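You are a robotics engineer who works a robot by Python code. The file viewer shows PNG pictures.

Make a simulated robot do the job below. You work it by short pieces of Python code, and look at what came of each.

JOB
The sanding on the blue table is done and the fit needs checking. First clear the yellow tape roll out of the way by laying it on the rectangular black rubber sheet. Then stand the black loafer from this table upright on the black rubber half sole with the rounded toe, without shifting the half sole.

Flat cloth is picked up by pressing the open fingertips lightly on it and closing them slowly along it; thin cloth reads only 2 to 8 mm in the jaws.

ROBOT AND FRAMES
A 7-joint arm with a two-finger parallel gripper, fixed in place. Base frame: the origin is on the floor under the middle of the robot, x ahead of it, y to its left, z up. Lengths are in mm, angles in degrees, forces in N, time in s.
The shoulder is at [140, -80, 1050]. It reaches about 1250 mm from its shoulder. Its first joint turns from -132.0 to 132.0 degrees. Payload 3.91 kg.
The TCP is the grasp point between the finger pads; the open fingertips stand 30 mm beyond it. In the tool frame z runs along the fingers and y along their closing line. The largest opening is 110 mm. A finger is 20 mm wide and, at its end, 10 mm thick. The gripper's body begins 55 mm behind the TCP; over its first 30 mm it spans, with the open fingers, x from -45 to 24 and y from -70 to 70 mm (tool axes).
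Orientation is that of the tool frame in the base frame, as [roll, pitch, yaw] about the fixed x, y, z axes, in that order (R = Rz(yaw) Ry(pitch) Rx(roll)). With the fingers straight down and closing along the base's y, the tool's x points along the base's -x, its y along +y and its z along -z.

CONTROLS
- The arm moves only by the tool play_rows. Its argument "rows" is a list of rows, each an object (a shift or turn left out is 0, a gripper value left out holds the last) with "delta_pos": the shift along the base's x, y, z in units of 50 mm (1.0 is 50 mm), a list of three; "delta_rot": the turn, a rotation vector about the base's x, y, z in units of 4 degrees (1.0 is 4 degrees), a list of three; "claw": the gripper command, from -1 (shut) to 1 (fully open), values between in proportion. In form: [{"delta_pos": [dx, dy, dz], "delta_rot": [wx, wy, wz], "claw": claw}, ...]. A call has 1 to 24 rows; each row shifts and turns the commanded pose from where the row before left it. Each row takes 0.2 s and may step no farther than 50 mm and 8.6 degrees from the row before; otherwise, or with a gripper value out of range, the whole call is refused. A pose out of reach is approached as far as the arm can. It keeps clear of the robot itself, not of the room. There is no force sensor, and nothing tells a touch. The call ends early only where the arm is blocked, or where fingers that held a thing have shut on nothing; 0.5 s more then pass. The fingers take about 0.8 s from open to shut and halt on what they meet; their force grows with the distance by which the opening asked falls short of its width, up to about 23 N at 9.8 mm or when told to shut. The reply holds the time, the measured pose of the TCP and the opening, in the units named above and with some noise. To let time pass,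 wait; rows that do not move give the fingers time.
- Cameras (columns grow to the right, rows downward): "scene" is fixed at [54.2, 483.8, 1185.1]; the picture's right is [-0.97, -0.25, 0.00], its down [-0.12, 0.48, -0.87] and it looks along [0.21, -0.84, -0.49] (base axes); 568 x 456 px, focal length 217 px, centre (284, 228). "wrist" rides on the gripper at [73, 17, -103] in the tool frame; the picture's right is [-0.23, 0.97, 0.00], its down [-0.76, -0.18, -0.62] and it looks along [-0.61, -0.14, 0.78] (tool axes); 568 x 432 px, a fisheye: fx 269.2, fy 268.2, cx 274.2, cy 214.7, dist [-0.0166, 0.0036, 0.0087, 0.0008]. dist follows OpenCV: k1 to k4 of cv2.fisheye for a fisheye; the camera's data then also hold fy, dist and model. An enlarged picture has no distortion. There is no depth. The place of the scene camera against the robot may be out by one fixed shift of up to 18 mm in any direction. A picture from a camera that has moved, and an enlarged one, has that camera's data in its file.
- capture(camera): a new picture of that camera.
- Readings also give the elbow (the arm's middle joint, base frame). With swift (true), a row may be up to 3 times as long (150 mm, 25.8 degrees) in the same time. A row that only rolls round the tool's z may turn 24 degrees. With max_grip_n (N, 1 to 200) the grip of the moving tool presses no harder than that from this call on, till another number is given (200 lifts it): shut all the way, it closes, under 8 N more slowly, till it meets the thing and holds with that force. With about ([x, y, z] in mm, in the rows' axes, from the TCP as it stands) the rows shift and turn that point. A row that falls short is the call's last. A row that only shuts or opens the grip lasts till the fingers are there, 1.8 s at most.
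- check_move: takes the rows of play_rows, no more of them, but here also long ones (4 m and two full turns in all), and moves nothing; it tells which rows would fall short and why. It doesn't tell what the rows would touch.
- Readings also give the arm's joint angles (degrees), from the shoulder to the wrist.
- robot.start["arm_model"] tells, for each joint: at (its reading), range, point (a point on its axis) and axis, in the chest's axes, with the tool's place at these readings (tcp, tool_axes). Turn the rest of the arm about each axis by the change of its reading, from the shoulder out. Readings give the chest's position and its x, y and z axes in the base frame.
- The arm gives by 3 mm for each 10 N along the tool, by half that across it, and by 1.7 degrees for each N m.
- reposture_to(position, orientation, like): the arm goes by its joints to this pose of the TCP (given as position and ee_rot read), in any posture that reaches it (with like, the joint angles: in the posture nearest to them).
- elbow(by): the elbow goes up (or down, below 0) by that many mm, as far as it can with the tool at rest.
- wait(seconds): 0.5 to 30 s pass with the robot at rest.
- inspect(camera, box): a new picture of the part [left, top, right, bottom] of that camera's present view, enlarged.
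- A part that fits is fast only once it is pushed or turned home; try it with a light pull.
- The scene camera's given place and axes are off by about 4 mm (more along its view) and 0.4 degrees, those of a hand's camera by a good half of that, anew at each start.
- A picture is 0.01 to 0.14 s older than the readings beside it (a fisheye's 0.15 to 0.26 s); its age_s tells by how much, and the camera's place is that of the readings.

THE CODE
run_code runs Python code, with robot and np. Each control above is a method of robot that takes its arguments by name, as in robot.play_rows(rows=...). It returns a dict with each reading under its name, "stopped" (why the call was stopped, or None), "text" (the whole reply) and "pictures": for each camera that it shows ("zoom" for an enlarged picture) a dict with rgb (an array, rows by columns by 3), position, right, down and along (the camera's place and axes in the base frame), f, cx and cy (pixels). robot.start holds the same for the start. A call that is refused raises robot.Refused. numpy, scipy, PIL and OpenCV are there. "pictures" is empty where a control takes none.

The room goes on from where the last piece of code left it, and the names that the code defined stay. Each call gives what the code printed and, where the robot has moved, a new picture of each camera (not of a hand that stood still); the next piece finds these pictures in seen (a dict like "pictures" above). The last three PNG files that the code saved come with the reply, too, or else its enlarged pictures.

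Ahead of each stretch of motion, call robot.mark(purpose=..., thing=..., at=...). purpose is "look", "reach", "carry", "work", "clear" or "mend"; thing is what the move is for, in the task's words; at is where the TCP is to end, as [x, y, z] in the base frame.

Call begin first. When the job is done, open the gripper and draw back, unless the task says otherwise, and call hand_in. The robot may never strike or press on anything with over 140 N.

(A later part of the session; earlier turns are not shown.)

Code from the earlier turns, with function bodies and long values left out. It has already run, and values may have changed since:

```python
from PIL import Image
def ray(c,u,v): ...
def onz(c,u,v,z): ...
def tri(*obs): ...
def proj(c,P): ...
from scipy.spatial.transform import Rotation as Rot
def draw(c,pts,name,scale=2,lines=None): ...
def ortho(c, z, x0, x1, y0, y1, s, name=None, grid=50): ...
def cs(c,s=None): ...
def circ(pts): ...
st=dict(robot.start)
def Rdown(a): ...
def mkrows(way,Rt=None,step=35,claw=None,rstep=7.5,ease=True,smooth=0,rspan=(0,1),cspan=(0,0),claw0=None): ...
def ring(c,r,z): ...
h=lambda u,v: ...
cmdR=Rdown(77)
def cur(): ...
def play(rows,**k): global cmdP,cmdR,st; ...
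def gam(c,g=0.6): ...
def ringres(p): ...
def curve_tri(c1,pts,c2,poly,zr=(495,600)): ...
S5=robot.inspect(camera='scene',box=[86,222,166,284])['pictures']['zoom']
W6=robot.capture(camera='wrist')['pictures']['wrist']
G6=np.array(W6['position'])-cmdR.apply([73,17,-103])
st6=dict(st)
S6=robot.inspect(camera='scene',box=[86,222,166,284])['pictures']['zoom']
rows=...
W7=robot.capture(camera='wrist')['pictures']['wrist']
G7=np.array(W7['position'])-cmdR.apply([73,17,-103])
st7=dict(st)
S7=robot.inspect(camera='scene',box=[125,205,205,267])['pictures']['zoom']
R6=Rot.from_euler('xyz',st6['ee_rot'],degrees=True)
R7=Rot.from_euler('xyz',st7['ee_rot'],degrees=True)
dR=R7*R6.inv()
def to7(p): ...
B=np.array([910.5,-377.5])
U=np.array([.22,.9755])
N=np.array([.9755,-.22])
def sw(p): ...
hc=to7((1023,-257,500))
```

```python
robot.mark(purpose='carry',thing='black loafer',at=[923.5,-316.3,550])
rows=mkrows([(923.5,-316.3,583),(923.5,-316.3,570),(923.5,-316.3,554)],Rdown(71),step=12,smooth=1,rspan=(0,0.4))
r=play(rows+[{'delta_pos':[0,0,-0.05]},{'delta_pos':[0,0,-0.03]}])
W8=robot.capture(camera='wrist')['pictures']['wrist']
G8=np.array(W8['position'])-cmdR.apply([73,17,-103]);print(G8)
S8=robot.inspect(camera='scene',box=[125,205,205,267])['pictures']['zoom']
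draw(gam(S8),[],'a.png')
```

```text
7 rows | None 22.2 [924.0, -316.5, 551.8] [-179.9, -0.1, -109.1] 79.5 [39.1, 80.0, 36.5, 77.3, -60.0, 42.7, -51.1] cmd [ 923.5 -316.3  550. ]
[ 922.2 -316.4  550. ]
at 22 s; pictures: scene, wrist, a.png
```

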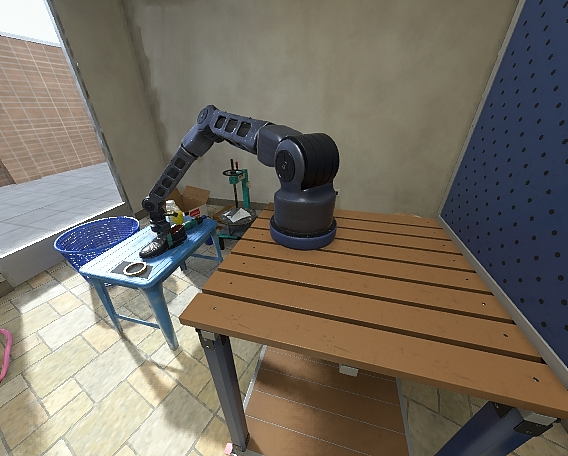

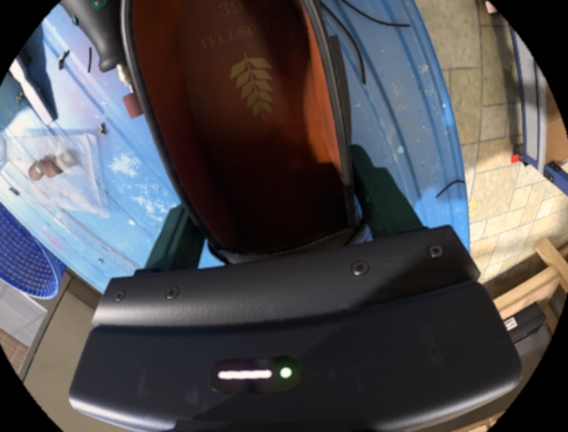

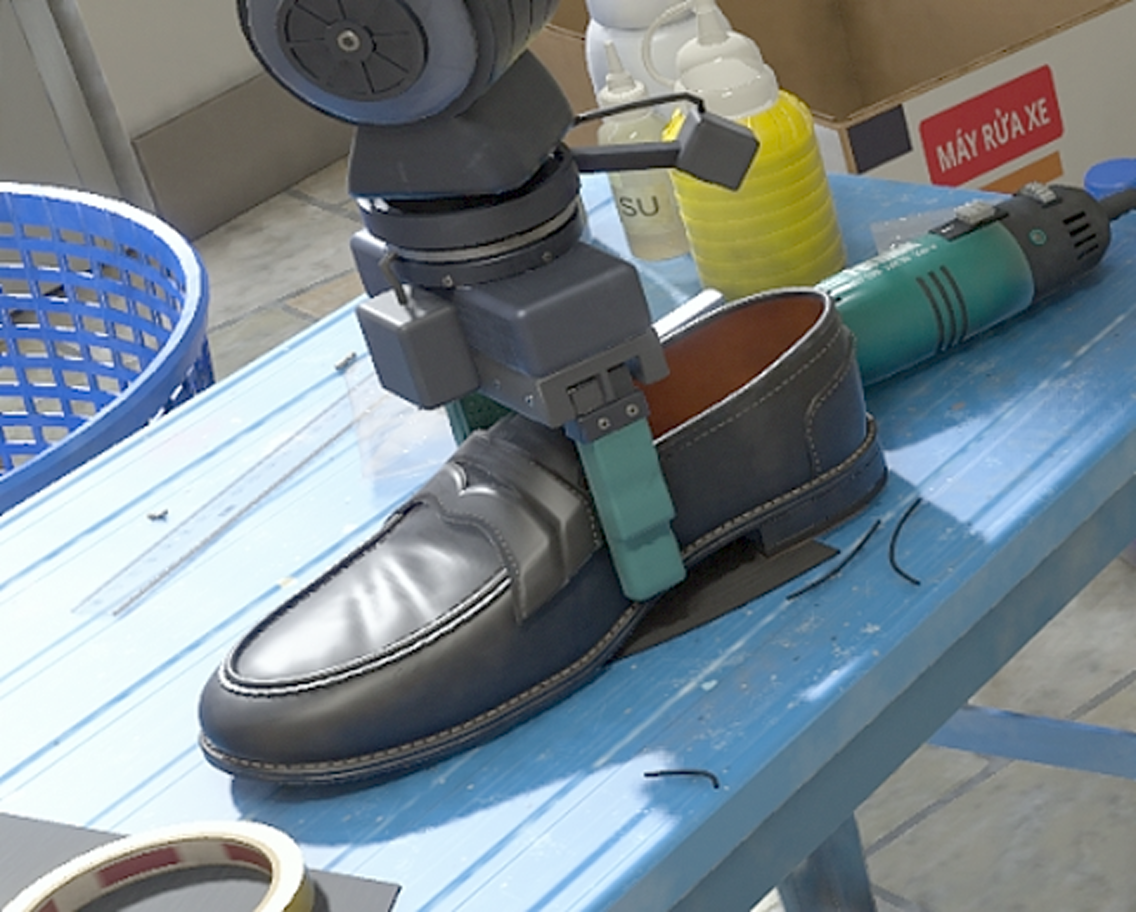

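```python
robot.mark(purpose='clear',thing='black loafer',at=[890,-325,730])
r=play([{'claw':0.4},{'claw':0.6},{'claw':1.0}])
r=play(mkrows([(923.5,-316.3,680),(890,-325,730)],step=34,smooth=2,claw=1.0))
W9=robot.capture(camera='wrist')['pictures']['wrist']
S9=robot.inspect(camera='scene',box=[125,205,205,267])['pictures']['zoom']
S9b=robot.inspect(camera='scene',box=[70,185,240,310])['pictures']['zoom']
W9a=robot.inspect(camera='wrist',box=[140,0,400,270])['pictures']['zoom']
hs=[(853,-365),(862,-333),(882,-295),(900,-268),(925,-240),(943,-234),(962,-241),(978,-264),(983,-300),(978,-345),(968,-390),(853,-365)]
draw(gam(S9),[],'a.png');draw(S9b,[],'b.png');draw(gam(W9a),[],'c.png',lines=[[(*p,501.5) for p in hs]])
```

```text
3 rows | None 23.8 [923.8, -317.4, 549.1] [179.9, -0.4, -109.0] 110.0 [38.9, 80.3, 36.4, 76.9, -59.9, 43.1, -51.4] cmd [ 923.5 -316.3  550. ]
8 rows | None 26.1 [888.9, -325.9, 729.5] [179.9, -0.4, -109.0] 110.0 [45.5, 64.5, 41.9, 90.2, -55.0, 48.0, -51.7] cmd [ 890. -325.  730.]
at 26 s; pictures: scene, wrist, a.png, b.png, c.png
```

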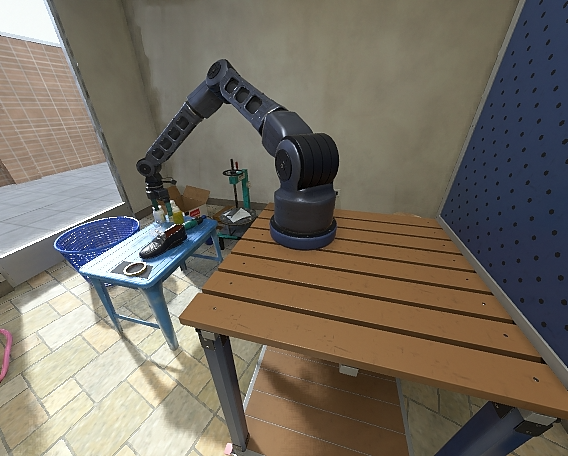

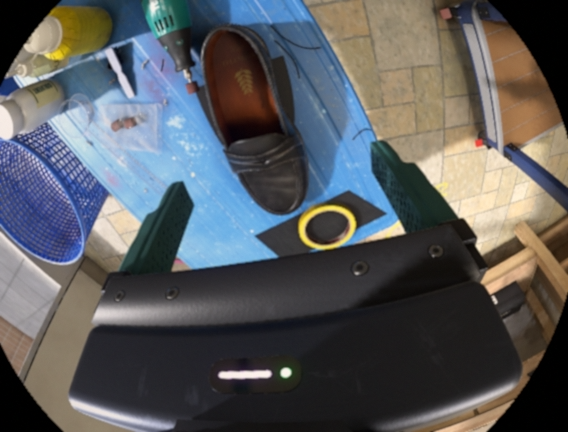

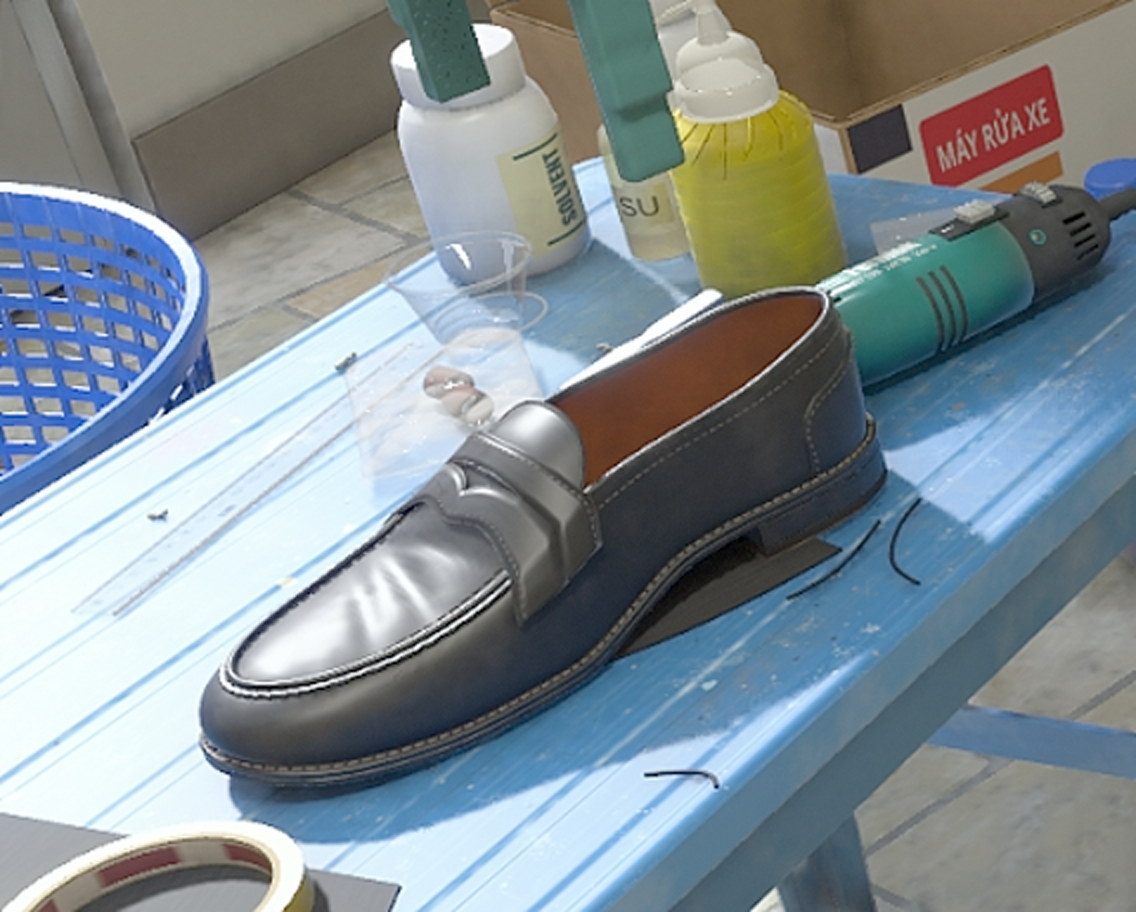

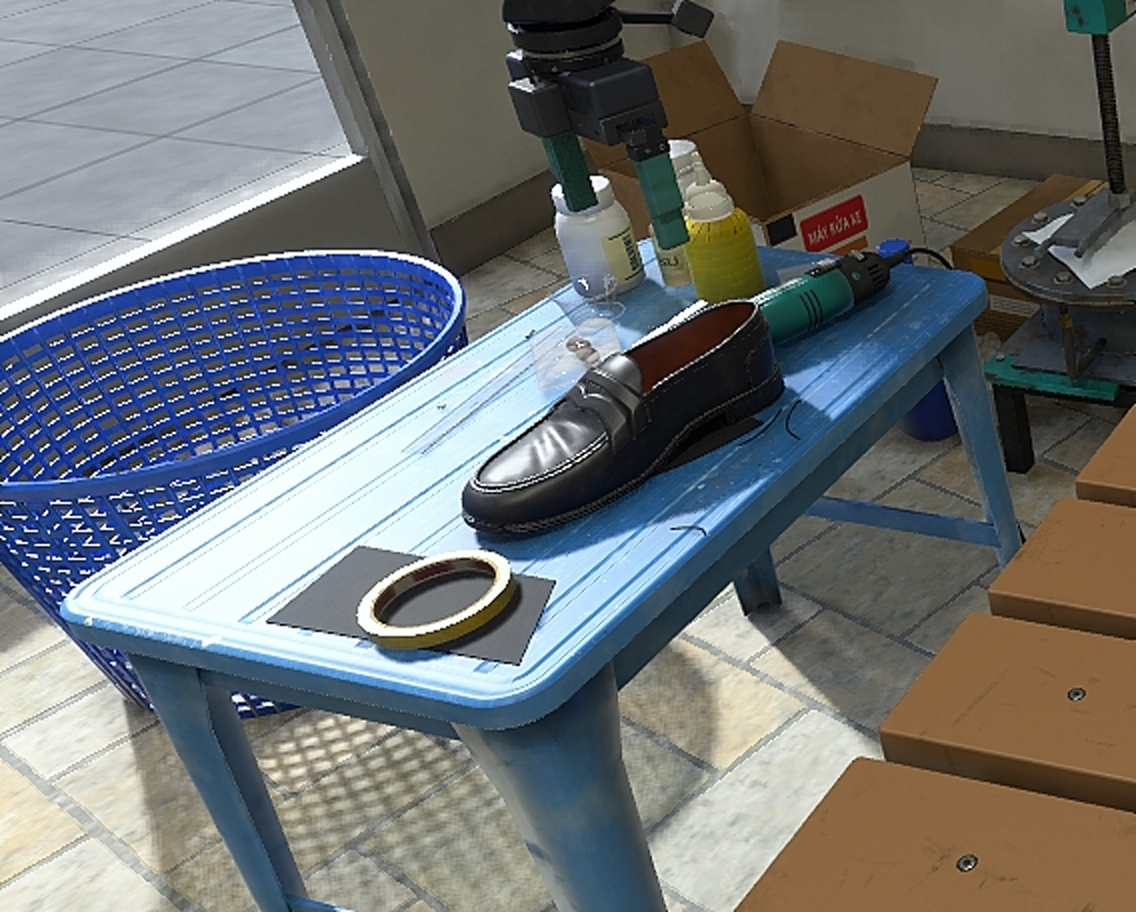

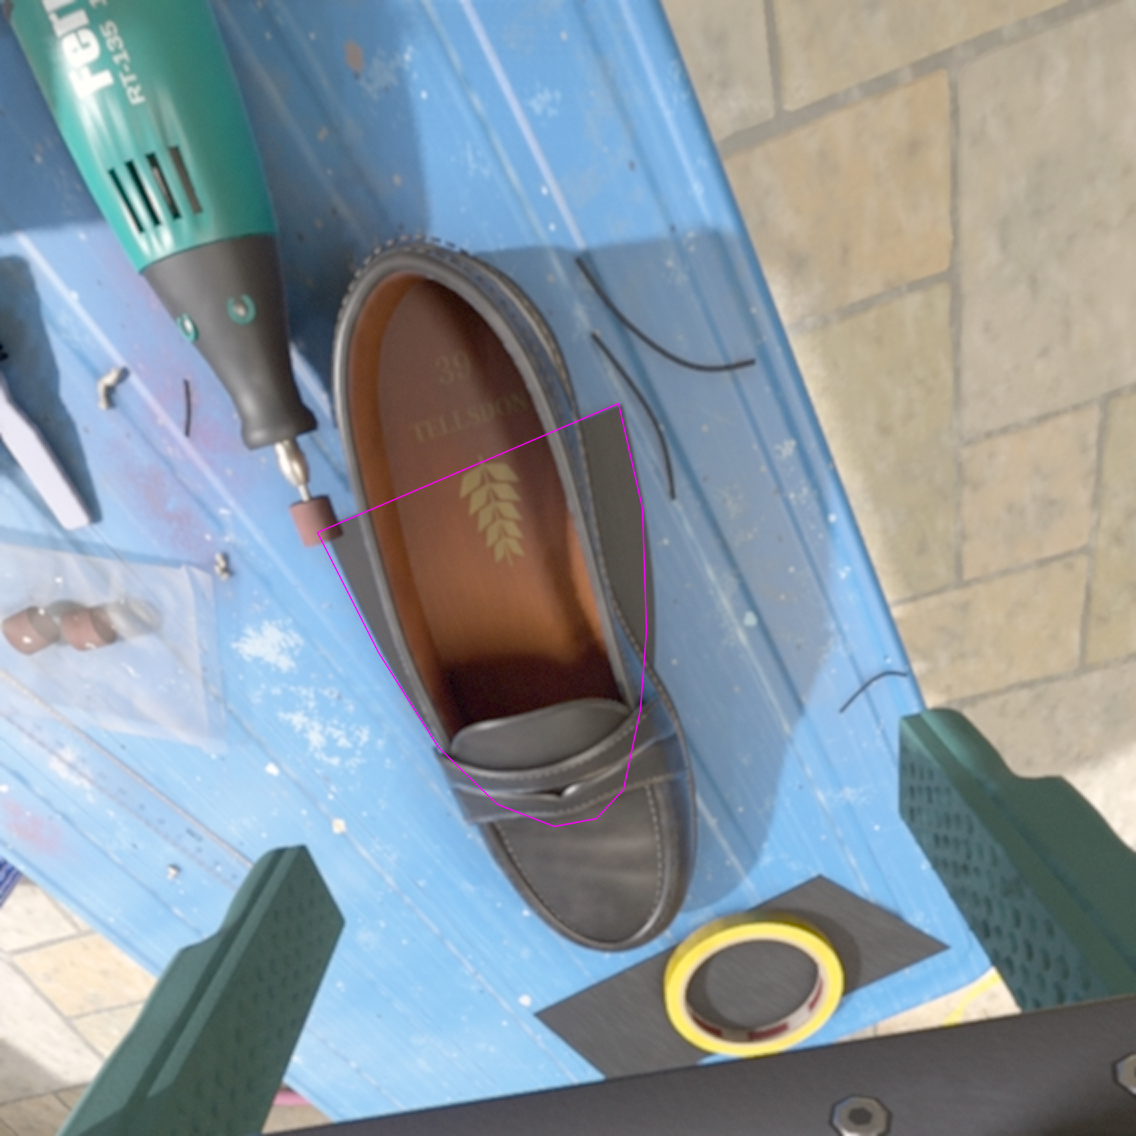

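Request:
hand_in()

```text
Handed in.
```

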